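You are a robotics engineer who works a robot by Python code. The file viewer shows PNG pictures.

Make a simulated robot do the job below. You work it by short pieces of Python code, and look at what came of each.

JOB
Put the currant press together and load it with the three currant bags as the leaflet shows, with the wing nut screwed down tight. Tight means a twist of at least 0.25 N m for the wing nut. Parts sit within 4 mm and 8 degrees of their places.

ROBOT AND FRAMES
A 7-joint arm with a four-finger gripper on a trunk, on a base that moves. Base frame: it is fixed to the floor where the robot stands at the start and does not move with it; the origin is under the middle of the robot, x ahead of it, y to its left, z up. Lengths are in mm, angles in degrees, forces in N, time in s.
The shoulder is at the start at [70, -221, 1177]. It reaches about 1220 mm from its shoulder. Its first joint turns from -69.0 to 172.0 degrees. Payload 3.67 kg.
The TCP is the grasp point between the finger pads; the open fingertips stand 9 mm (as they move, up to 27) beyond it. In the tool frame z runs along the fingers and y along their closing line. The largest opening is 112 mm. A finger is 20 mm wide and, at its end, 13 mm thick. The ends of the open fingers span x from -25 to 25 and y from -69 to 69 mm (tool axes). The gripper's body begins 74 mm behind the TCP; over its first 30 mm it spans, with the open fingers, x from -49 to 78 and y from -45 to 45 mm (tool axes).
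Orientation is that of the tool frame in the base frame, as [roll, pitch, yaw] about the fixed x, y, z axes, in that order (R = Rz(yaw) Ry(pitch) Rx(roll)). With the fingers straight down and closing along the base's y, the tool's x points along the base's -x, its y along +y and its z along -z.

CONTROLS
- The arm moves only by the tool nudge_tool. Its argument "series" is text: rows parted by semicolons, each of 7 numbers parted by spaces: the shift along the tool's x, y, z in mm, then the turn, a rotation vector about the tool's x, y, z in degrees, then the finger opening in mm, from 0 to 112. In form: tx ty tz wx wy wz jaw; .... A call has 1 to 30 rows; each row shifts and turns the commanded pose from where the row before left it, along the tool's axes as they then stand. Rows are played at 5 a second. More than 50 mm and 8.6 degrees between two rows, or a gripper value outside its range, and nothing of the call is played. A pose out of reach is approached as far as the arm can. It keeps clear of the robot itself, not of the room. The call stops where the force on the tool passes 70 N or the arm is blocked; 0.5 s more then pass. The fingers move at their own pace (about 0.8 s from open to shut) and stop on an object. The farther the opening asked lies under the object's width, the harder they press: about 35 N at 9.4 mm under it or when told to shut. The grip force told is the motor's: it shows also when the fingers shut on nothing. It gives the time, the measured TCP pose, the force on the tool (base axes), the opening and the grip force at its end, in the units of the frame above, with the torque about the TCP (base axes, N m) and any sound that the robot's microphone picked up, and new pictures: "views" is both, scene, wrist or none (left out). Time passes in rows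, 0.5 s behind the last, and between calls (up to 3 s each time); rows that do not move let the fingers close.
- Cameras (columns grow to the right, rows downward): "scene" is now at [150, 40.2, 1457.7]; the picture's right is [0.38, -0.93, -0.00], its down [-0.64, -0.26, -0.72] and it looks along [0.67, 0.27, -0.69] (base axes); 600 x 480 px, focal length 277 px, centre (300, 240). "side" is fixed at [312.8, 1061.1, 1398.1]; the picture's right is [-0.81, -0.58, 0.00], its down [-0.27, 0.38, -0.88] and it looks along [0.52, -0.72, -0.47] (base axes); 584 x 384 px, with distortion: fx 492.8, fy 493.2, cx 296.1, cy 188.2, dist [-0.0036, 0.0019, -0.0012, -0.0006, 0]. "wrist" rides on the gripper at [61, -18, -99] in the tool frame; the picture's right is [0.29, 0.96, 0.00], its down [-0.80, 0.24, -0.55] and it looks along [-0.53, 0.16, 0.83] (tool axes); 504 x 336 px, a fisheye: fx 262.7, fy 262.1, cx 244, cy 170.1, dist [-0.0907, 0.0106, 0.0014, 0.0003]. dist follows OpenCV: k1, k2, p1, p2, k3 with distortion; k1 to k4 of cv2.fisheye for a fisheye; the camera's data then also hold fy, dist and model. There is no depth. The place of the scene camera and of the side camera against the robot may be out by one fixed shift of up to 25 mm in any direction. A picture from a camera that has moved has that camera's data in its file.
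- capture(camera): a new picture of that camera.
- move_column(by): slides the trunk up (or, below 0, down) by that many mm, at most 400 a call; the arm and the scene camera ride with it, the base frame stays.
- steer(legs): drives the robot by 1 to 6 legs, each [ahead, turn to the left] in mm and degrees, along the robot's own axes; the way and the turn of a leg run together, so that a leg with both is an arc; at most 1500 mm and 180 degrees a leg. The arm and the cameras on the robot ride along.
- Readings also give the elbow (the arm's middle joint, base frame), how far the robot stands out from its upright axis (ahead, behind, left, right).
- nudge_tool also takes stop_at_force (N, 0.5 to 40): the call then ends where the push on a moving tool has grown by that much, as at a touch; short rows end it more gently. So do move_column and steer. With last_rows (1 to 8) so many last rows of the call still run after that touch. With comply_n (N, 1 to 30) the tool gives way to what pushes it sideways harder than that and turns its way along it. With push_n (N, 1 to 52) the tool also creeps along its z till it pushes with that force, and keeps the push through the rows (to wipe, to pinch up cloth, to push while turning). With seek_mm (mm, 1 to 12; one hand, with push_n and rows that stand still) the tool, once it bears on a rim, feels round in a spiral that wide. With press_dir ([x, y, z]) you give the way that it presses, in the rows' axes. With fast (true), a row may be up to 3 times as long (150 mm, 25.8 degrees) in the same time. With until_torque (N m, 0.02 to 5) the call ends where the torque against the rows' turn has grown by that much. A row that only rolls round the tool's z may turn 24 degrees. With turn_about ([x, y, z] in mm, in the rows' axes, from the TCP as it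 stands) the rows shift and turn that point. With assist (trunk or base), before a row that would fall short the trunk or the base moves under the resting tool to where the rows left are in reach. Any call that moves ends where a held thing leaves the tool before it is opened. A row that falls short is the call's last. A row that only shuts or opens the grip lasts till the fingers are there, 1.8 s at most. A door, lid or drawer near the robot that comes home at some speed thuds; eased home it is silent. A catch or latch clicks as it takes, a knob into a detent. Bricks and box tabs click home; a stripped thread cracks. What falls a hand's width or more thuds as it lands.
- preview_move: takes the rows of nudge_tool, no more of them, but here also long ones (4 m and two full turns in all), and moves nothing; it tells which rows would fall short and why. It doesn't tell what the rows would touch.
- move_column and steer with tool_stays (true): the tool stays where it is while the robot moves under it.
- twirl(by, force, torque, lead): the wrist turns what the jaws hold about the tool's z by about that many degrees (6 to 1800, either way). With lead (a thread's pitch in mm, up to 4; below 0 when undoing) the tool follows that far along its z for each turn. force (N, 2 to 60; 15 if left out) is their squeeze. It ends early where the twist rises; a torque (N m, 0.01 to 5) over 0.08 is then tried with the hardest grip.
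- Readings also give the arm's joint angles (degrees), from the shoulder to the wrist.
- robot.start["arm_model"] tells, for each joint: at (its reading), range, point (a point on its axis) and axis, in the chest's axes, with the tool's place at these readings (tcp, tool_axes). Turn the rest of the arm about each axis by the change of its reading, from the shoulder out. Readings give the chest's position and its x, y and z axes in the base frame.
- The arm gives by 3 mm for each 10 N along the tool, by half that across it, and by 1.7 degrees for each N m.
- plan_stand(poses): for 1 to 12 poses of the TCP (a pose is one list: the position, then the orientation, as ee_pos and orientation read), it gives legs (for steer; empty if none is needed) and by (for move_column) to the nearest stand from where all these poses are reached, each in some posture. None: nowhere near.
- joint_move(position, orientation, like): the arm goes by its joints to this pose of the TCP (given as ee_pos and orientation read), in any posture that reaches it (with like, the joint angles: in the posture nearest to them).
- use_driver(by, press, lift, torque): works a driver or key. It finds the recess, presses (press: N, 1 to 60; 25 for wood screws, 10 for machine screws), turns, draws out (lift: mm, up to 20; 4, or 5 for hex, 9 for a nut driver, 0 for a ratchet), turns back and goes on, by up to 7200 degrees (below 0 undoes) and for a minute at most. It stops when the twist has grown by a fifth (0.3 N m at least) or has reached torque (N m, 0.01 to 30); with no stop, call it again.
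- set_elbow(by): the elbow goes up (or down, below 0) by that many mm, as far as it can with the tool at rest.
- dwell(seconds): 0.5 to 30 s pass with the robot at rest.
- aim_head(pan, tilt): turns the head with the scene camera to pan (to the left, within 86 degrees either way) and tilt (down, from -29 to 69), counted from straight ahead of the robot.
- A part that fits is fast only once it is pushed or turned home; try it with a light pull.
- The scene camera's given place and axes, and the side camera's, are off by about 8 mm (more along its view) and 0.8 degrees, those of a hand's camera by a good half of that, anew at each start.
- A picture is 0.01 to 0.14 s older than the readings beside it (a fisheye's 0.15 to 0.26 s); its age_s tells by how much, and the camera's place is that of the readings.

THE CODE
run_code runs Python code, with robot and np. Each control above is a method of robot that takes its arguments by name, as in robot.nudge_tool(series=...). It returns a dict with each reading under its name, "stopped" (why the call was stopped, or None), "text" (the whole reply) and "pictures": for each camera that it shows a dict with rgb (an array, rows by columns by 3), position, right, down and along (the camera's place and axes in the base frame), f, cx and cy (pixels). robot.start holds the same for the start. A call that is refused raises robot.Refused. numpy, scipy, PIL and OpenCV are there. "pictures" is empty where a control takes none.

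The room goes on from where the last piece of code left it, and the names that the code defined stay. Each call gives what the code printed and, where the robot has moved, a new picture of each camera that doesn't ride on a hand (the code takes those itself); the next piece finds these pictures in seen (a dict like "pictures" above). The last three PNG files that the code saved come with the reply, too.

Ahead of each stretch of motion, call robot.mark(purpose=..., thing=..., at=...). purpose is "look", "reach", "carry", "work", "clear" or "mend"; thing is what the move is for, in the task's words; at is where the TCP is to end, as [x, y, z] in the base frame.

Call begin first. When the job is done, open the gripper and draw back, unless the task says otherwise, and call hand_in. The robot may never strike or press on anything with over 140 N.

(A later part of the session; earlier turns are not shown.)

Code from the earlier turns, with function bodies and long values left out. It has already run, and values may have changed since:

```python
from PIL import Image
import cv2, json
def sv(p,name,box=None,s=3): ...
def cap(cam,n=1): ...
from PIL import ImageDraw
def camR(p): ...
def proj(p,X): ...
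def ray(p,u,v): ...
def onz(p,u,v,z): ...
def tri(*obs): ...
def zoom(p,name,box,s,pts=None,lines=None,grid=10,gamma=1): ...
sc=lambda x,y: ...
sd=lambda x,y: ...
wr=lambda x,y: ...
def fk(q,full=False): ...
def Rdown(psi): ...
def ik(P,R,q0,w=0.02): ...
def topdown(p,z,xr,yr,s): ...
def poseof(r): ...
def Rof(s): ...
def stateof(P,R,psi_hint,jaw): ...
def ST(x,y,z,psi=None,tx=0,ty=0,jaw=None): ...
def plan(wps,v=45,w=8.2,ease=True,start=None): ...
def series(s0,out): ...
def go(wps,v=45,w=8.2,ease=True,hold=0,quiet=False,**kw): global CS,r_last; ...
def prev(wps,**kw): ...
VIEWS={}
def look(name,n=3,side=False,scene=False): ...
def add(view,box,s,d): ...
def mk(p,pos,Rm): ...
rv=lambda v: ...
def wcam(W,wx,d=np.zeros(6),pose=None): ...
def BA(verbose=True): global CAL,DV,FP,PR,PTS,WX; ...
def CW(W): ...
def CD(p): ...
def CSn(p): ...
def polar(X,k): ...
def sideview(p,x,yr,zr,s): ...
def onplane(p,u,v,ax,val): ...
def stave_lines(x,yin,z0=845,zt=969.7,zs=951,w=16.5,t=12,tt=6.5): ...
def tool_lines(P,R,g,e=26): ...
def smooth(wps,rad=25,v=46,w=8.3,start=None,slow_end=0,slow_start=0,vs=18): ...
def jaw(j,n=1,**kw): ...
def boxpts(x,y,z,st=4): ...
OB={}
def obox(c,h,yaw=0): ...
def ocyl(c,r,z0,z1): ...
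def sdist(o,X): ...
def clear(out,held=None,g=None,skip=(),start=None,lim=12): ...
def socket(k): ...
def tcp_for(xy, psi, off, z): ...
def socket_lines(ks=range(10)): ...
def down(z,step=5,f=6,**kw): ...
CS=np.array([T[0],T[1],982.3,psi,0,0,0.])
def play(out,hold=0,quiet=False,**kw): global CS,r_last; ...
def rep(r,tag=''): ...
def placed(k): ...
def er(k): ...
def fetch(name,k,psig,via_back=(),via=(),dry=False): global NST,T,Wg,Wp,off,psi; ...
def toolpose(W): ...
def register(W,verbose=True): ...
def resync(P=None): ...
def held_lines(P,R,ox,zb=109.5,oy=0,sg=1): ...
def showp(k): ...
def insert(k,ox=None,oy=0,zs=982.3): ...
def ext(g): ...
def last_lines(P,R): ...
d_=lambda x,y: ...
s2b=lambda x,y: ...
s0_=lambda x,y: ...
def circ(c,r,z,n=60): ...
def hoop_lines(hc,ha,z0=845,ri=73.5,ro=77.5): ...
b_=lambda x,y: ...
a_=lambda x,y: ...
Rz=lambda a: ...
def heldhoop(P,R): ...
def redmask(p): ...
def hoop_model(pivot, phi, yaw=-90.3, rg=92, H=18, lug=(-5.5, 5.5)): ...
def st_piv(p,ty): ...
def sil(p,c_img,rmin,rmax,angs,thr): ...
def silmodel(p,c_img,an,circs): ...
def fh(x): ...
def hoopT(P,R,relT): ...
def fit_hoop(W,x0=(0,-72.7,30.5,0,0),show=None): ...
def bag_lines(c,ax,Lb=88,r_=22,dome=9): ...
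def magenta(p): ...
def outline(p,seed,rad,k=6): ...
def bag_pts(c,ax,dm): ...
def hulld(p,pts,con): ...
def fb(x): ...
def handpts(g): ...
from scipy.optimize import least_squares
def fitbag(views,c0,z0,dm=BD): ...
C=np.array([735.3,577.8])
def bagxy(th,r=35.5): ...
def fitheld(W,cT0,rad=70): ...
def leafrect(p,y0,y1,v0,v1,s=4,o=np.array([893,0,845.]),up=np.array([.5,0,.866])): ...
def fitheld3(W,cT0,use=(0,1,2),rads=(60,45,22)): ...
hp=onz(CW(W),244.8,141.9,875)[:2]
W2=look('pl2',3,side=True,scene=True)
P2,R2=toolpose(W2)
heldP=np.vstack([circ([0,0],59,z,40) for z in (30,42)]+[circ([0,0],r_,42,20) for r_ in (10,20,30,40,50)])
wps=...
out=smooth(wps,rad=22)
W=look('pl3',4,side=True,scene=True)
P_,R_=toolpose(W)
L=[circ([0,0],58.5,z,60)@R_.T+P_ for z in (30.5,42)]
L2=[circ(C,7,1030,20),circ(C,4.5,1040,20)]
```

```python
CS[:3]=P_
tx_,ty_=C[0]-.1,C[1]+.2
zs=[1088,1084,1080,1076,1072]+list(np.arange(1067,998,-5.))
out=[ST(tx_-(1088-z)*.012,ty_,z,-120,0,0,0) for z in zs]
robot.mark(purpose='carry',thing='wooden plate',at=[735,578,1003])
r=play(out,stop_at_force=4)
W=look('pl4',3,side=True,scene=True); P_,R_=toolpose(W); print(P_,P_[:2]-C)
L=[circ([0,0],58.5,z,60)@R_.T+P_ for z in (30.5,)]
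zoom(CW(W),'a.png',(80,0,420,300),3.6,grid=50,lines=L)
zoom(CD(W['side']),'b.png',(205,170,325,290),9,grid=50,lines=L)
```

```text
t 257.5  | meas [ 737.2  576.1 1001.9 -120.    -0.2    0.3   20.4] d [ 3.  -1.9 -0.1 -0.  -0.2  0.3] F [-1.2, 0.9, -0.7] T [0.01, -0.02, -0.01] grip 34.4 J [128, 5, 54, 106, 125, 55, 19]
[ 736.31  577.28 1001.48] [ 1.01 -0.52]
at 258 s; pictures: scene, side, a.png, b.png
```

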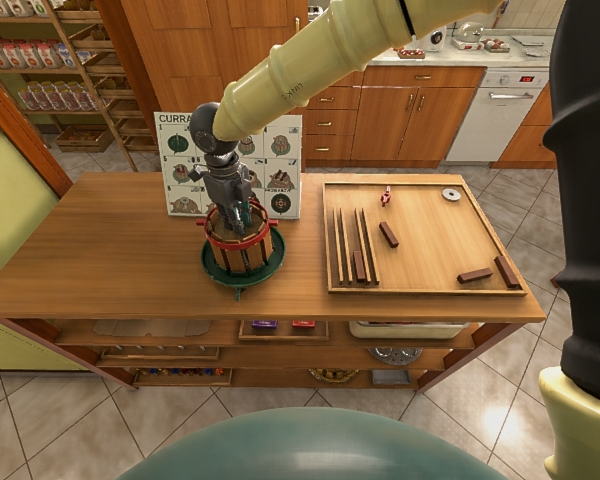

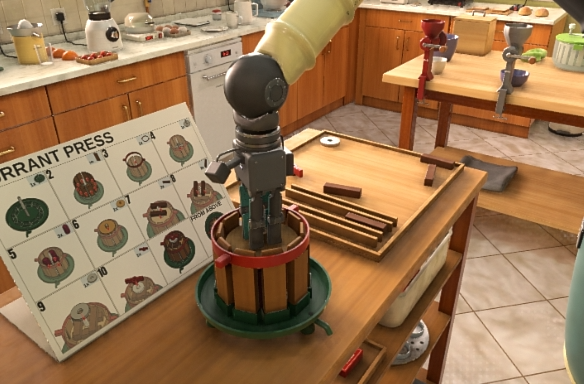

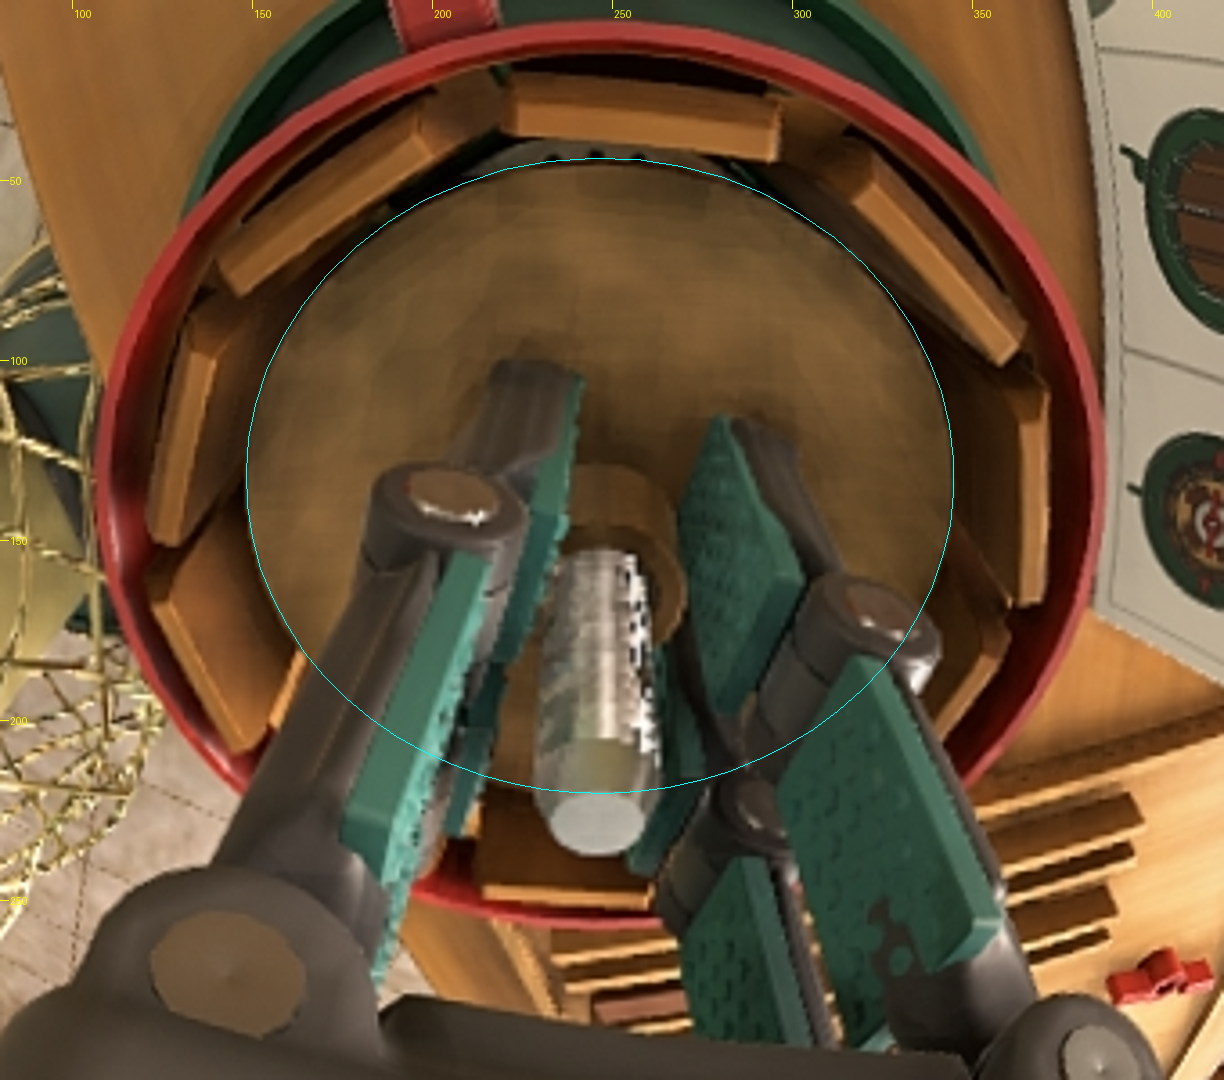

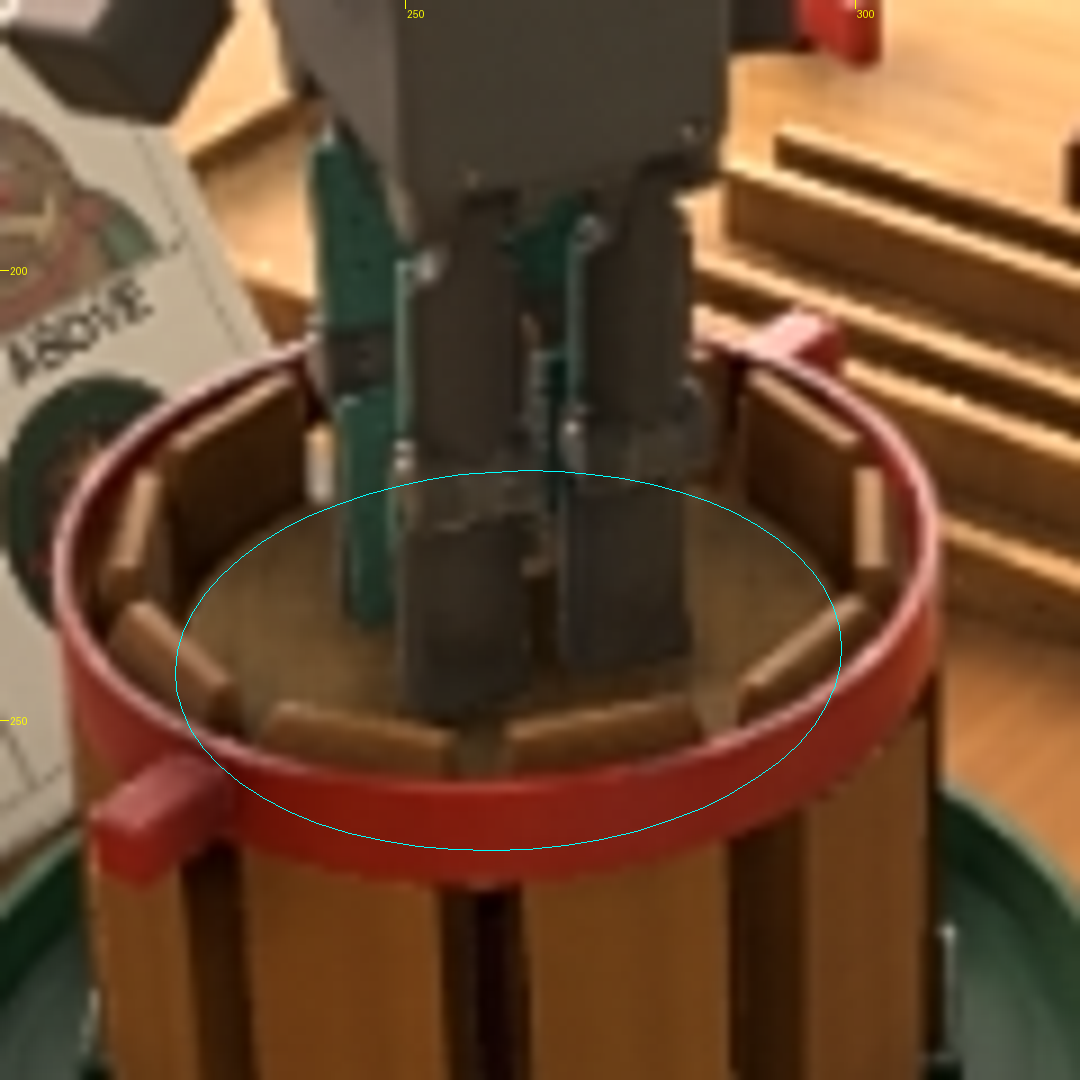

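```python
s=CS.copy(); out=[s+[-.3,.3,-d,0,0,0,0] for d in (2,4,6,8,10)]
r=play(out,stop_at_force=2.5)
W=look('pl5',3,side=True,scene=True); P_,R_=toolpose(W); print(P_,P_[:2]-C)
```

```text
t 258.6 stopped in row 3: the force on the tool changed by as much a | meas [ 736.4  578.2 1000.7 -120.    -0.2    0.3   20.4] d [ 2.5 -0.1  0.  -0.  -0.2  0.3] F [0.5, 1.6, 1.9] T [0.02, 0.05, -0.01] grip 34.8 J [128, 5, 54, 106, 125, 55, 19]
[ 735.09  578.37 1000.41] [-0.21  0.57]
at 259 s; pictures: scene, side
```

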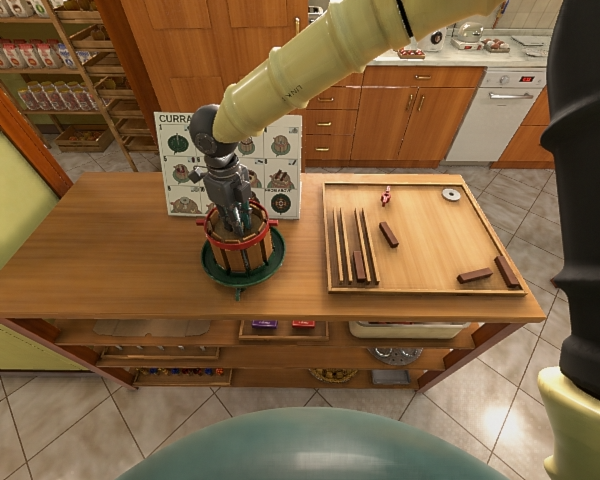

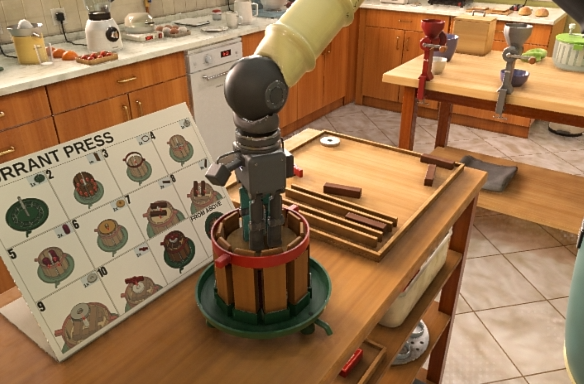

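```python
def cell(p,y0,y1,v0,v1,s=8): return leafrect(p,y0,y1,v0,v1,s)
# which views see the FROM ABOVE cell / cells 7, 8 best
def score(Wv,y,v):
    p=CW(Wv); X=np.array([893,0,845.])+np.array([0,y,0])+v*np.array([.5,0,.866])
    a=proj(p,[X,X+[0,10,0],X+10*np.array([.5,0,.866])])
    if not(15<a[0,0]<490 and 15<a[0,1]<280) or (X-p['position'])@p['along']<0: return 0
    return np.linalg.svd(np.array([a[1]-a[0],a[2]-a[0]])/10)[1][1]
for nm,(y,v) in {'above':(490,40),'c7':(590,130),'c8':(490,130),'c9':(785,35),'c10':(690,35),'c11':(590,40)}.items():
    sc=sorted([(round(score(Wv,y,v),2),k) for k,Wv in VIEWS.items() if 'r' in Wv],reverse=True)[:10]; print(nm,sc)
ims=[cell(CW(VIEWS[k]),435,545,-10,95,6) for k in ('m2','m3','m4','m5','m6','m7')]
Image.fromarray(np.vstack([np.hstack(ims[:3]),np.hstack(ims[3:])])).resize((1500,955)).save('a.png')
```

```text
above [(np.float64(0.87), 'm4'), (np.float64(0.87), 'm3'), (np.float64(0.84), 'm2'), (np.float64(0.82), 'm5'), (np.float64(0.81), 'm6'), (np.float64(0.8), 'p9'), (np.float64(0.79), 'm7'), (np.float64(0.76), 'p8'), (np.float64(0.7), 'p7'), (np.float64(0.69), 't0')]
c7 [(np.float64(0.92), 'p0'), (np.float64(0.9), 'h11'), (np.float64(0.89), 'tmp'), (np.float64(0.89), 'h12'), (np.float64(0.87), 'p1'), (np.float64(0.87), 'h10'), (np.float64(0.79), 'p9'), (np.float64(0.77), 't0'), (np.float64(0.77), 's4'), (np.float64(0.77), 'pl4')]
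c8 [(np.float64(0.89), 'p9'), (np.float64(0.78), 'p0'), (np.float64(0.77), 'p8'), (np.float64(0.74), 'tmp'), (np.float64(0.74), 'h12'), (np.float64(0.74), 'h11'), (np.float64(0.72), 'h10'), (np.float64(0.71), 't0'), (np.float64(0.71), 's4'), (np.float64(0.71), 'm7')]
c9 [(np.float64(1.02), 'h7'), (np.float64(0.96), 'h9'), (np.float64(0.96), 'h8'), (np.float64(0.9), 'h6'), (np.float64(0.86), 'h5'), (np.float64(0.67), 'q0'), (np.float64(0.63), 'p1'), (np.float64(0.58), 'm10'), (np.float64(0.57), 'm9'), (np.float64(0.55), 'h4')]
c10 [(np.float64(0.83), 'q0'), (np.float64(0.83), 'h5'), (np.float64(0.82), 'p1'), (np.float64(0.8), 'p0'), (np.float64(0.78), 'h11'), (np.float64(0.77), 'tmp'), (np.float64(0.77), 'h12'), (np.float64(0.76), 't0'), (np.float64(0.76), 's4'), (np.float64(0.75), 'h10')]
c11 [(np.float64(0.83), 'q0'), (np.float64(0.79), 't0'), (np.float64(0.79), 's4'), (np.float64(0.79), 'p0'), (np.float64(0.78), 'p1'), (np.float64(0.77), 'm10'), (np.float64(0.74), 'tmp'), (np.float64(0.74), 'm9'), (np.float64(0.74), 'h12'), (np.float64(0.74), 'h11')]
at 259 s; pictures: a.png
```

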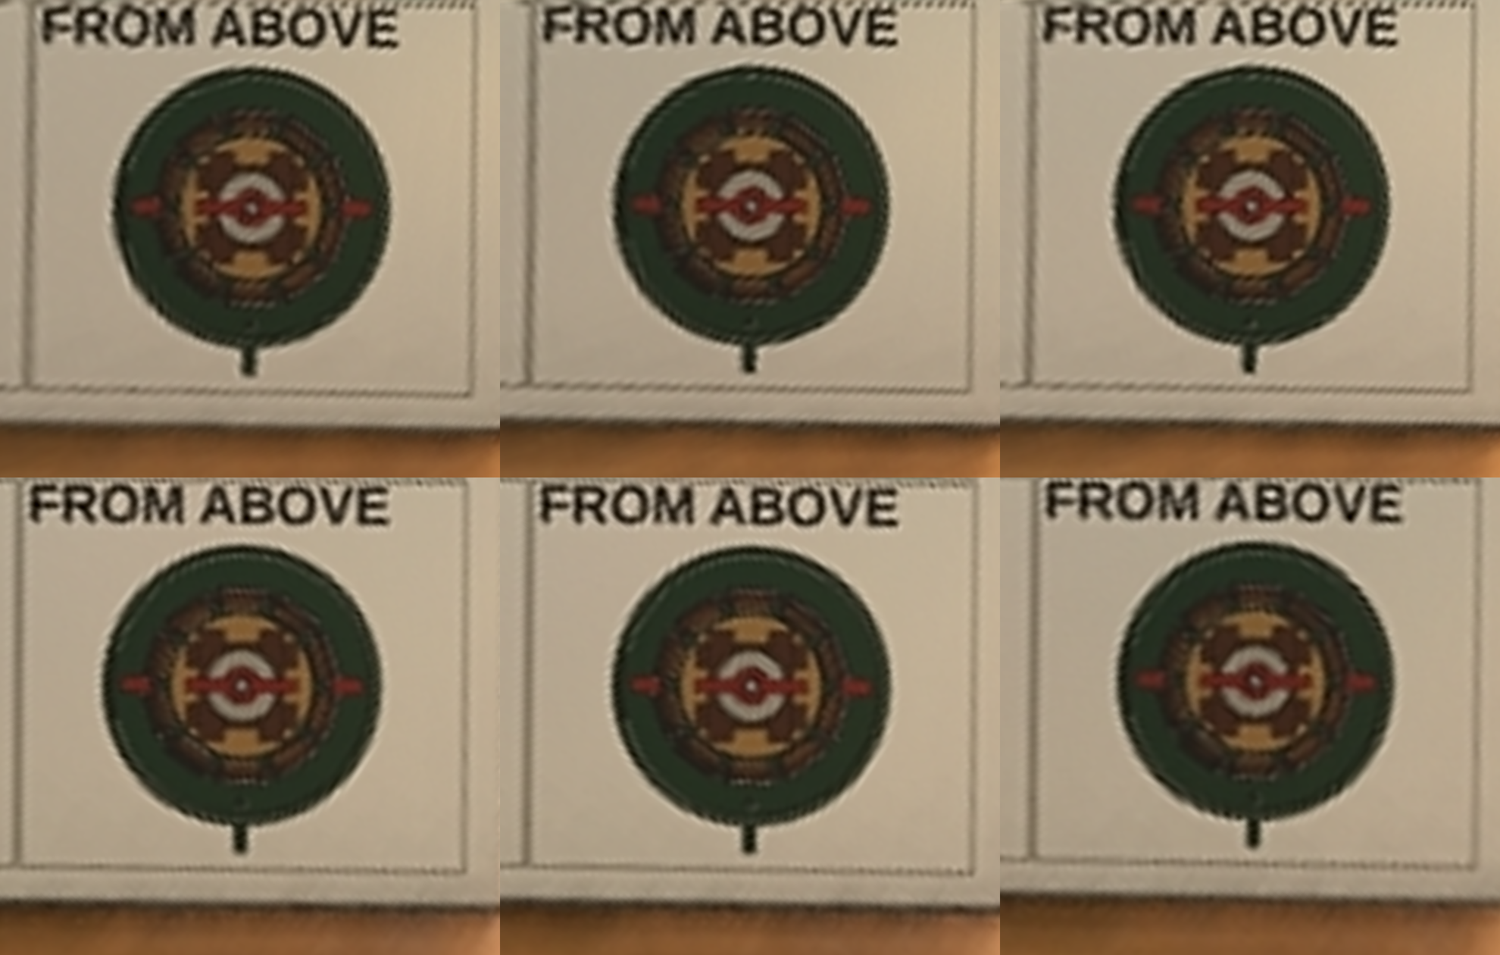

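```python
def stack(keys,y0,y1,v0,v1,s,mask=None,extra=()):
    ims=[cell(CW(VIEWS[k]),y0,y1,v0,v1,s).astype(np.float32) for k in keys]+[cell(p,y0,y1,v0,v1,s).astype(np.float32) for p in extra]
    g=lambda a: cv2.GaussianBlur(a.mean(2),(0,0),s*.5)
    ref=g(ims[0]); acc=[ims[0]]
    for im in ims[1:]:
        sh,_=cv2.phaseCorrelate(ref,g(im),cv2.createHanningWindow(ref.shape[::-1],cv2.CV_32F))
        M=np.array([[1,0,0],[0,1,0],[0,0,1]],np.float32)
        try:
            cc,M=cv2.findTransformECC(ref,g(im),M,cv2.MOTION_HOMOGRAPHY,(3,200,1e-6),None,1)
        except Exception as e: print('fail'); continue
        print(round(cc,3),end=' ')
        if cc>.93:
            w=cv2.warpPerspective(im,M,ref.shape[::-1],flags=cv2.INTER_CUBIC+cv2.WARP_INVERSE_MAP,borderMode=cv2.BORDER_REPLICATE)
            acc.append(w*ims[0].mean((0,1))/w.mean((0,1)))
    return np.mean(acc,0)
A=stack(['m3','m4','m2','m5','m6','m7','W3','n3','pl3','pl4'],452,528,8,80,15)
def sharp(a,sg,k,gam=.7): 
    b=a+k*(a-cv2.GaussianBlur(a,(0,0),sg)); return (255*np.clip(b/200,0,1)**gam).astype(np.uint8)
im=Image.fromarray(sharp(A,12,1.0)); d=ImageDraw.Draw(im)
for x in range(0,im.width,100): d.line([(x,0),(x,10)],fill='blue'); d.text((x+2,10),str(x),fill='blue')
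for y in range(0,im.height,100): d.line([(0,y),(10,y)],fill='blue'); d.text((12,y),str(y),fill='blue')
im.save('a.png')
ims=[cell(CW(VIEWS[k]),535,645,80,185,5) for k in ('p0','h11','p1')]+[cell(CW(VIEWS[k]),435,545,80,185,5) for k in ('p9','p8','m7')]
Image.fromarray(np.vstack([np.hstack(ims[:3]),np.hstack(ims[3:])])).save('b.png')
```

```text
0.999 0.998 0.998 0.998 0.998 0.995 0.992 0.992 0.996
at 259 s; pictures: a.png, b.png
```

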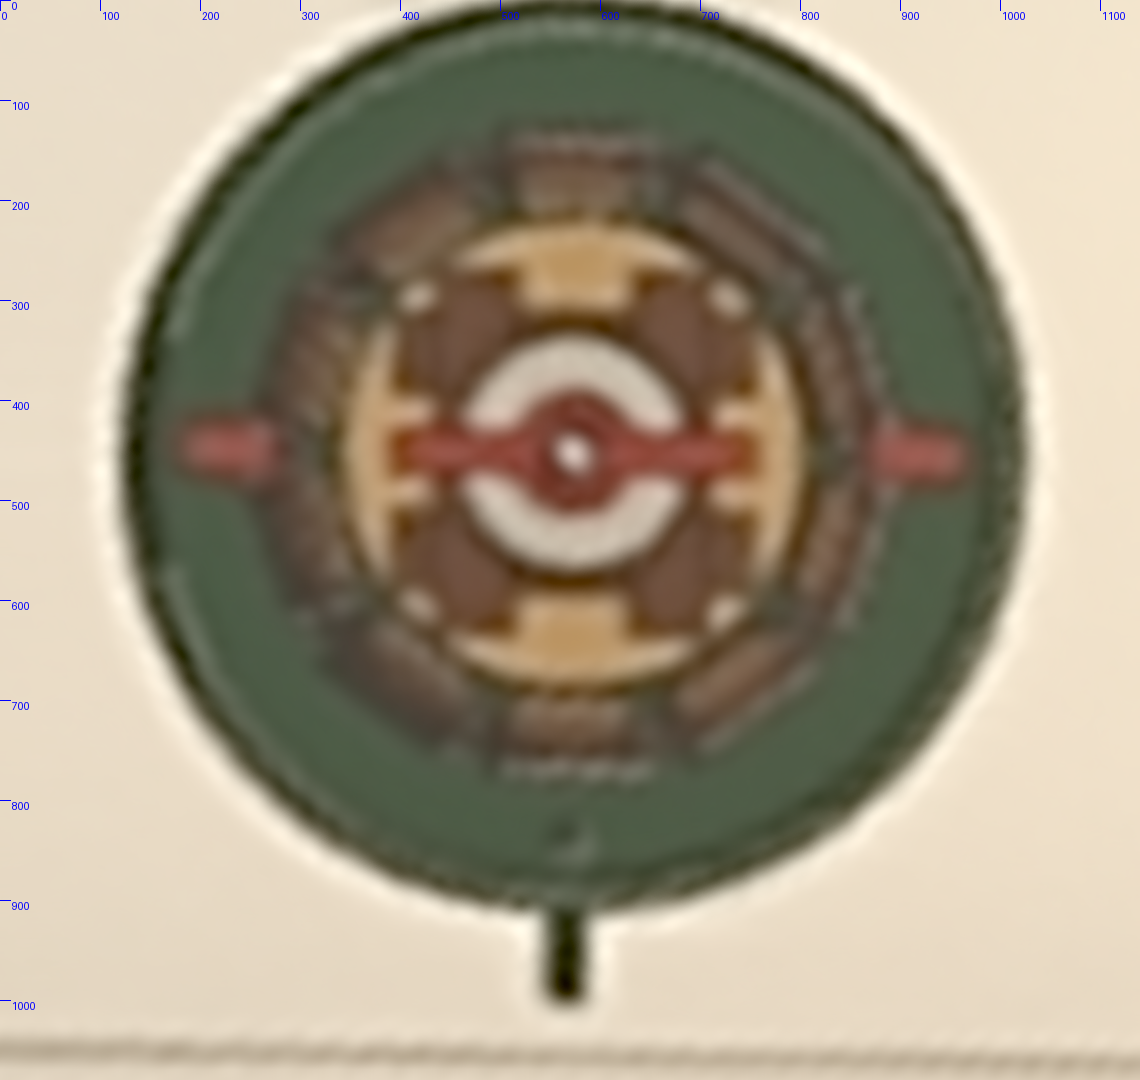

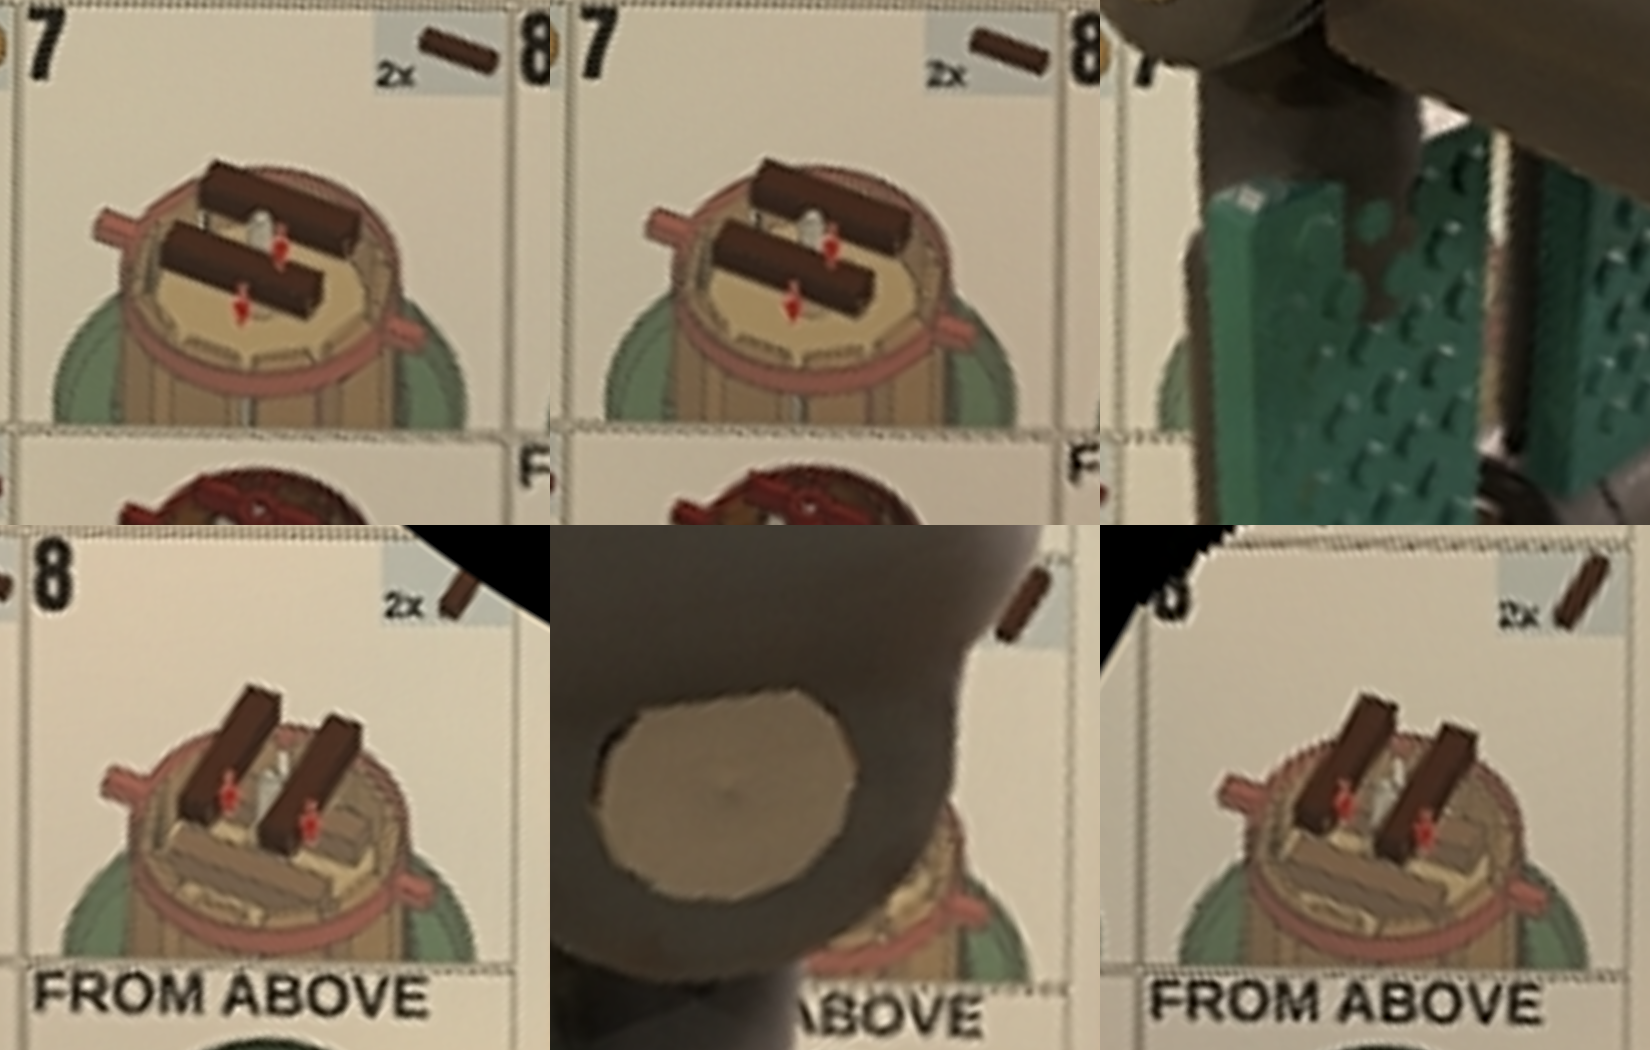

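```python
def blk_pts(x,y,yaw,z0,dm):
    l,w,h=dm; Q=np.array([[sx*l/2,sy*w/2,z] for z in (0,h) for sx,sy in ((-1,-1),(1,-1),(1,1),(-1,1))])
    return Q@Rz(yaw).T+[x,y,z0]
EDG=[(0,1),(1,2),(2,3),(3,0),(4,5),(5,6),(6,7),(7,4),(0,4),(1,5),(2,6),(3,7)]
def blk_lines(Q): return [np.linspace(Q[a],Q[b],8) for a,b in EDG]
BL={'b1':[705,268,0],'b2':[823,168,12],'b3':[688,-33,-74],'b4':[703,-121,0]}
BM=(90,20,20)
def tile(items,name,n=3,size=480):
    ims=[]
    for p,Q,L in items:
        uv=proj(p,Q); c=(uv.max(0)+uv.min(0))/2; h=int(np.ceil((uv.max(0)-uv.min(0)).max()/2+10)); c=c.astype(int)
        ims.append(np.array(zoom(p,None,(c[0]-h,c[1]-h,c[0]+h,c[1]+h),size/(2*h),lines=L,grid=20,gamma=.8).resize((size,size))))
    while len(ims)%n: ims.append(ims[0]*0)
    Image.fromarray(np.vstack([np.hstack(ims[i:i+n]) for i in range(0,len(ims),n)])).save(name)
its=[]
for b,k in (('b2','pl0'),('b2','f0'),('b3','n0'),('b4','n0'),('b4','n2'),('b3','pl0')):
    Q=blk_pts(*BL[b],845,BM); its.append((CW(VIEWS[k]),Q,blk_lines(Q)))
tile(its,'a.png')
its=[]
Q=blk_pts(*BL['b1'],845,BM)
for p in (CW(VIEWS['m2']),CW(VIEWS['m3']),CW(VIEWS['m5']),CD(W['side']),CSn(W['scene']),CW(VIEWS['n3'])):
    its.append((p,Q,blk_lines(Q)))
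tile(its,'b.png')
```

```text
at 259 s; pictures: a.png, b.png
```

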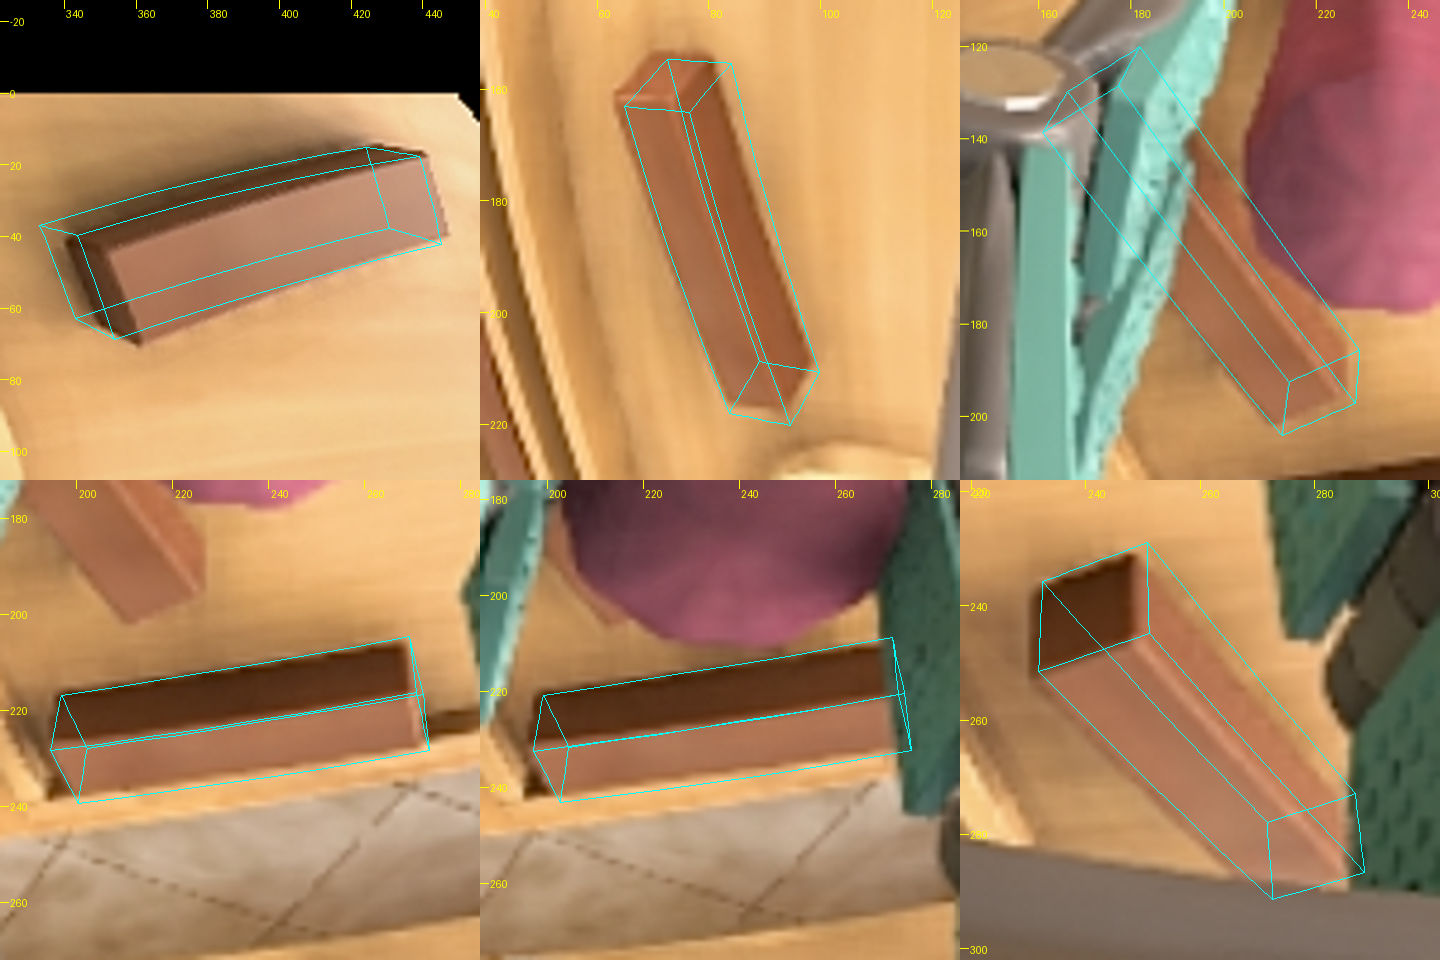

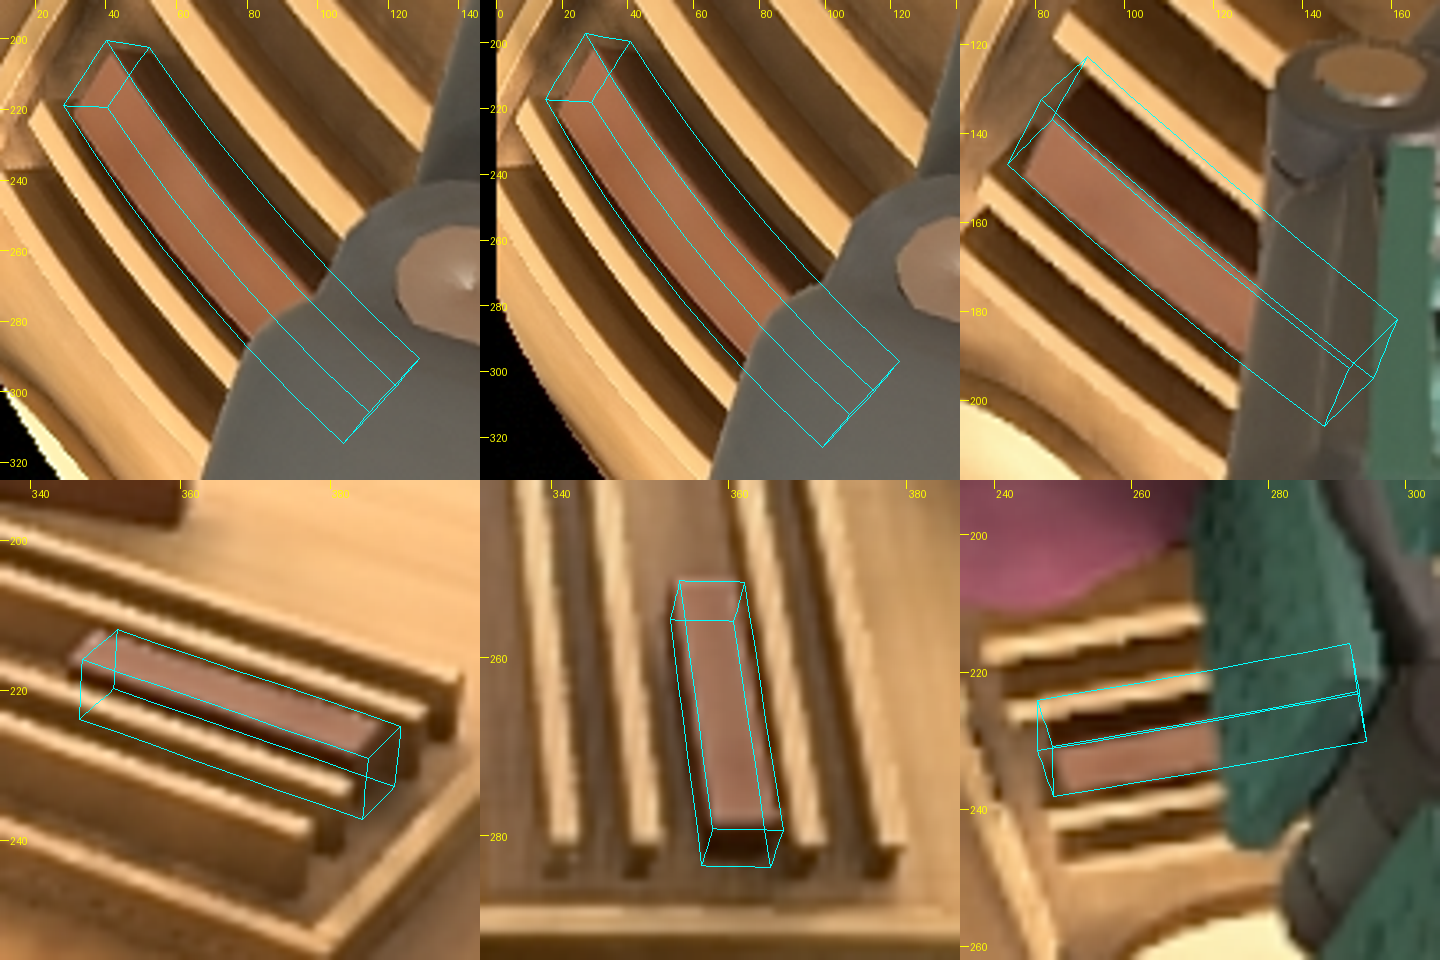

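```python
from scipy.ndimage import map_coordinates
FACES=[((0,1,2,3),(0,0,-1)),((4,5,6,7),(0,0,1)),((0,1,5,4),(0,-1,0)),((1,2,6,5),(1,0,0)),((2,3,7,6),(0,1,0)),((3,0,4,7),(-1,0,0))]
def vis_edges(Q,p):
    c=Q.mean(0); V=[]
    for f,_ in FACES:
        m=Q[list(f)].mean(0); n=m-c; v=p['position']-m
        if n@v/np.linalg.norm(n)/np.linalg.norm(v)>.08: V.append(set(f))
    return [(a,b) for a,b in EDG if any(a in s and b in s for s in V)]
def edge_obs(p,Q,win=2.5,toponly=False):
    I=p['rgb'].astype(float); obs=[]
    for a,b in vis_edges(Q,p):
        if toponly and (a<4 or b<4): continue
        n=max(3,int(np.linalg.norm(np.diff(proj(p,Q[[a,b]]),axis=0))/2.5))
        for f in np.linspace(.15,.85,n):
            X=Q[a]*(1-f)+Q[b]*f; uv=proj(p,[X,X+(Q[b]-Q[a])*.01]); t=uv[1]-uv[0]; t/=np.linalg.norm(t); nn=np.array([-t[1],t[0]])
            s=np.arange(-win-1,win+1.01,.25); S=uv[0]+s[:,None]*nn
            if S.min()<2 or S[:,0].max()>I.shape[1]-2 or S[:,1].max()>I.shape[0]-2: continue
            pr=np.stack([np.mean([map_coordinates(I[...,c],[S[:,1]-.5+t[1]*o,S[:,0]-.5+t[0]*o],order=1) for o in (-.7,0,.7)],0) for c in range(3)],1)
            if (pr[:,0]<1.18*pr[:,1]).mean()>.15 or (pr[:,2]>pr[:,1]+4).mean()>.15: continue
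            g=np.linalg.norm(pr[4:]-pr[:-4],axis=1); sg=s[2:-2]; i=np.argmax(g*np.exp(-(sg/(win*1.6))**2))
            if g[i]<9 or i<2 or i>len(g)-3: continue
            w=g[i-2:i+3]**2; obs.append((a,b,f,uv[0]+nn*(sg[i-2:i+3]@w/w.sum()),nn))
    return obs
def edge_res(p,Q,obs):
    if not obs: return np.zeros(0)
    uv=proj(p,np.array([Q[a]*(1-f)+Q[b]*f for a,b,f,_,_ in obs])); return np.array([(u-o[3])@o[4] for u,o in zip(uv,obs)])
BL={'b1':[707.5,269,0],'b2':[825.5,168,12],'b3':[687,-31,-74],'b4':[701.5,-121,0]}
sd,sc=CD(W['side']),CSn(W['scene'])
BV={'b2':[CW(VIEWS[k]) for k in ('pl0','pl1','f0','m0')]+[sd,sc],'b3':[CW(VIEWS[k]) for k in ('n0','pl0')]+[sd,sc],'b4':[CW(VIEWS[k]) for k in ('n0','n1','n2')]+[sd,sc],'b1':[CW(VIEWS[k]) for k in ('m2','m3','m5','n3')]+[sd,sc]}
names=list(BL); x=np.r_[np.concatenate([BL[b] for b in names]),88,19,19,845]
def Qof(x,i): return blk_pts(*x[3*i:3*i+3],x[15],x[12:15])
for win in (3.5,2.5,2,1.5):
    O=[[edge_obs(p,Qof(x,i),win,toponly=b=='b1') for p in BV[b]] for i,b in enumerate(names)]
    f=least_squares(lambda x:np.concatenate([edge_res(p,Qof(x,i),o) for i,b in enumerate(names) for p,o in zip(BV[b],O[i])]),x,loss='cauchy',f_scale=.5); x=f.x
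    print(x.round(1),np.median(np.abs(f.fun)).round(2),len(f.fun))
for i,b in enumerate(names): BL[b]=x[3*i:3*i+3]
BM=x[12:15]; ZT=x[15]
its=[(p,Qof(x,i),[np.linspace(Qof(x,i)[a],Qof(x,i)[c],8) for a,c in vis_edges(Qof(x,i),p)]) for i,b in enumerate(names) for p in (BV[b][0],BV[b][1] if b!='b1' else BV[b][2],sd,sc)]
tile(its,'a.png',4,330)
```

```text
[ 708.3  270.4    1.8  825.8  168.4   13.8  686.1  -31.6  -74.   701.9 -118.1   -1.5   88.8   19.    19.1  847.1] 0.49 1457
[ 708.4  270.5    1.8  826.   168.1   14.7  685.9  -31.6  -73.7  701.7 -118.1   -1.6   88.3   18.8   19.4  846.8] 0.47 1498
[ 708.5  270.4    1.8  826.1  168.1   14.8  685.9  -31.9  -73.5  701.7 -118.2   -1.6   88.4   18.8   19.5  846.6] 0.46 1495
[ 708.5  270.4    1.8  826.1  168.1   14.9  685.8  -32.1  -73.5  701.7 -118.2   -1.6   88.4   18.8   19.6  846.5] 0.43 1495
at 259 s; pictures: a.png
```

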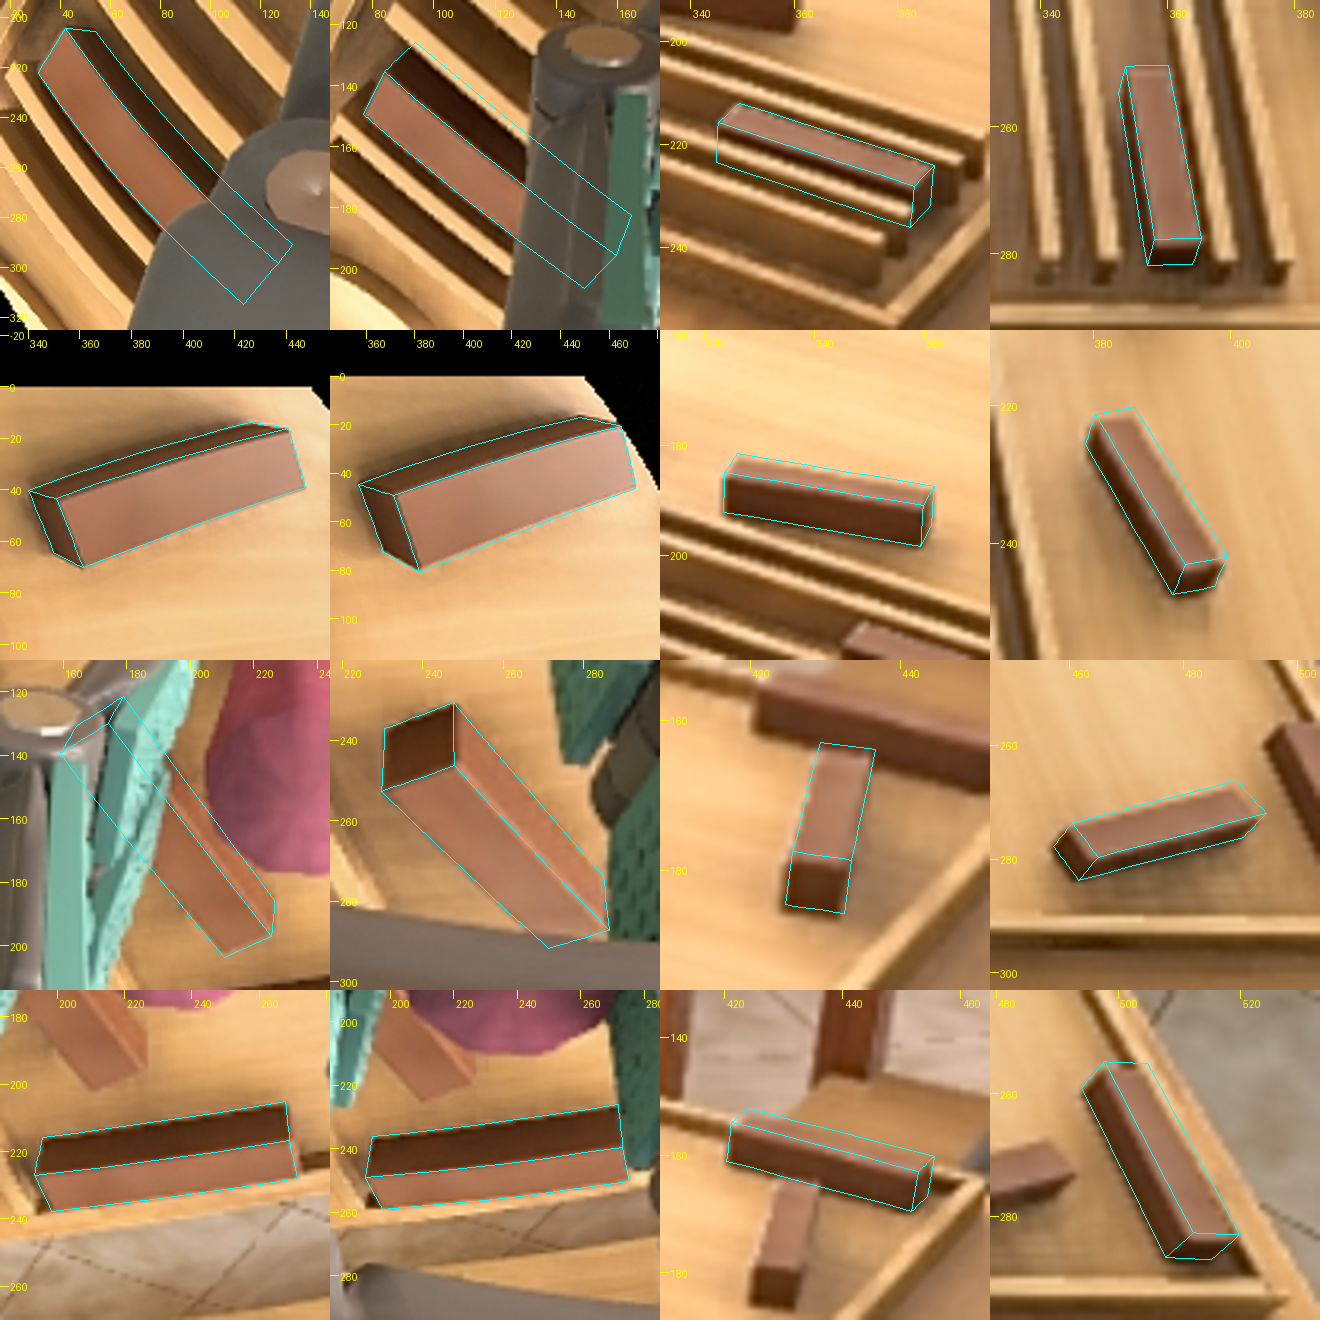

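```python
robot.mark(purpose='clear',thing='wooden plate',at=[735,578,1085])
s=CS.copy(); s[6]=34
r=play([s])
W=look('pl6',3); P_,R_=toolpose(W); CS[:3]=P_; print(P_)
OB['plate']=ocyl(C,58.5,960,970.5); OB['hub']=ocyl(C,12,970,990.5)
for b in BL: OB[b]=('b',np.r_[BL[b][:2],856.2],np.array([44.3,9.5,9.8]),BL[b][2])
g=BL['b3']; ps=g[2]-90
wps=[ST(P_[0],P_[1],1100,-120,0,0,36),ST(725,430,1095,-130,0,0,66),ST(g[0],g[1]+30,950,ps,0,0,104),ST(g[0],g[1],900,ps,0,0,104)]
out=smooth(wps,rad=26,slow_start=10); clear(out,lim=12)
robot.mark(purpose='reach',thing='block',at=[686,-32,878])
r=play(out,hold=1)
W=look('b30',4,side=True,scene=True); P_,R_=toolpose(W); print(P_)
def fitblk(ps_,x0,z0=ZT,wins=(4,2.5,1.5),toponly=False,freez=False):
    x=np.r_[x0,z0]
    for win in wins:
        O=[edge_obs(p,blk_pts(*x,BM),win,toponly) for p in ps_]
        x=least_squares(lambda x:np.concatenate([edge_res(p,blk_pts(*x,BM),o) for p,o in zip(ps_,O)]+[[(x[3]-z0)*(.1 if freez else 30)]]),x,loss='linear' if False else 'soft_l1',f_scale=.4).x
    return x
def vlines(Q,p): return [np.linspace(Q[a],Q[c],8) for a,c in vis_edges(Q,p)]
x=fitblk([CW(W)],g); print(x, fitblk([CW(W)],g,freez=True))
zoom(CW(W),'a.png',(0,0,504,336),2.6,grid=50,lines=vlines(blk_pts(*x,BM),CW(W)))
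zoom(CD(W['side']),'b.png',(205,185,325,290),9,grid=50,lines=[circ(C,58.5,970.5,60),circ(C,11.8,990.5,30)])
```

```text
t 259.1  | meas [ 736.5  578.1 1000.7 -120.1   -0.2    0.3   34.7] d [ 2.6 -0.2  0.  -0.1 -0.2  0.3] F [-0.2, 0.0, 1.3] T [-0.01, 0.03, 0.0] grip 0.1 J [128, 5, 54, 106, 125, 55, 19]
[ 735.16  578.27 1000.41]
rows 19 close: {('hand', 'hub'): (5.4, 0), ('hand', 'plate'): (9.5, 0), ('hand', 'spindle'): (9.9, 0)}
t 263.6  | meas [ 686.9  -34.   899.9 -163.1    0.1    0.3  104.1] d [ 1.1 -1.9 -0.1  0.4  0.1  0.3] F [-0.2, 0.4, -0.2] T [-0.01, -0.03, -0.04] grip 0.0 J [154, 63, 4, 124, 99, 57, 23]
[686.63 -33.73 899.93]
[686.38 -31.03 -74.76 846.52] [686.77 -30.96 -74.63 847.42]
at 264 s; pictures: scene, side, a.png, b.png
```

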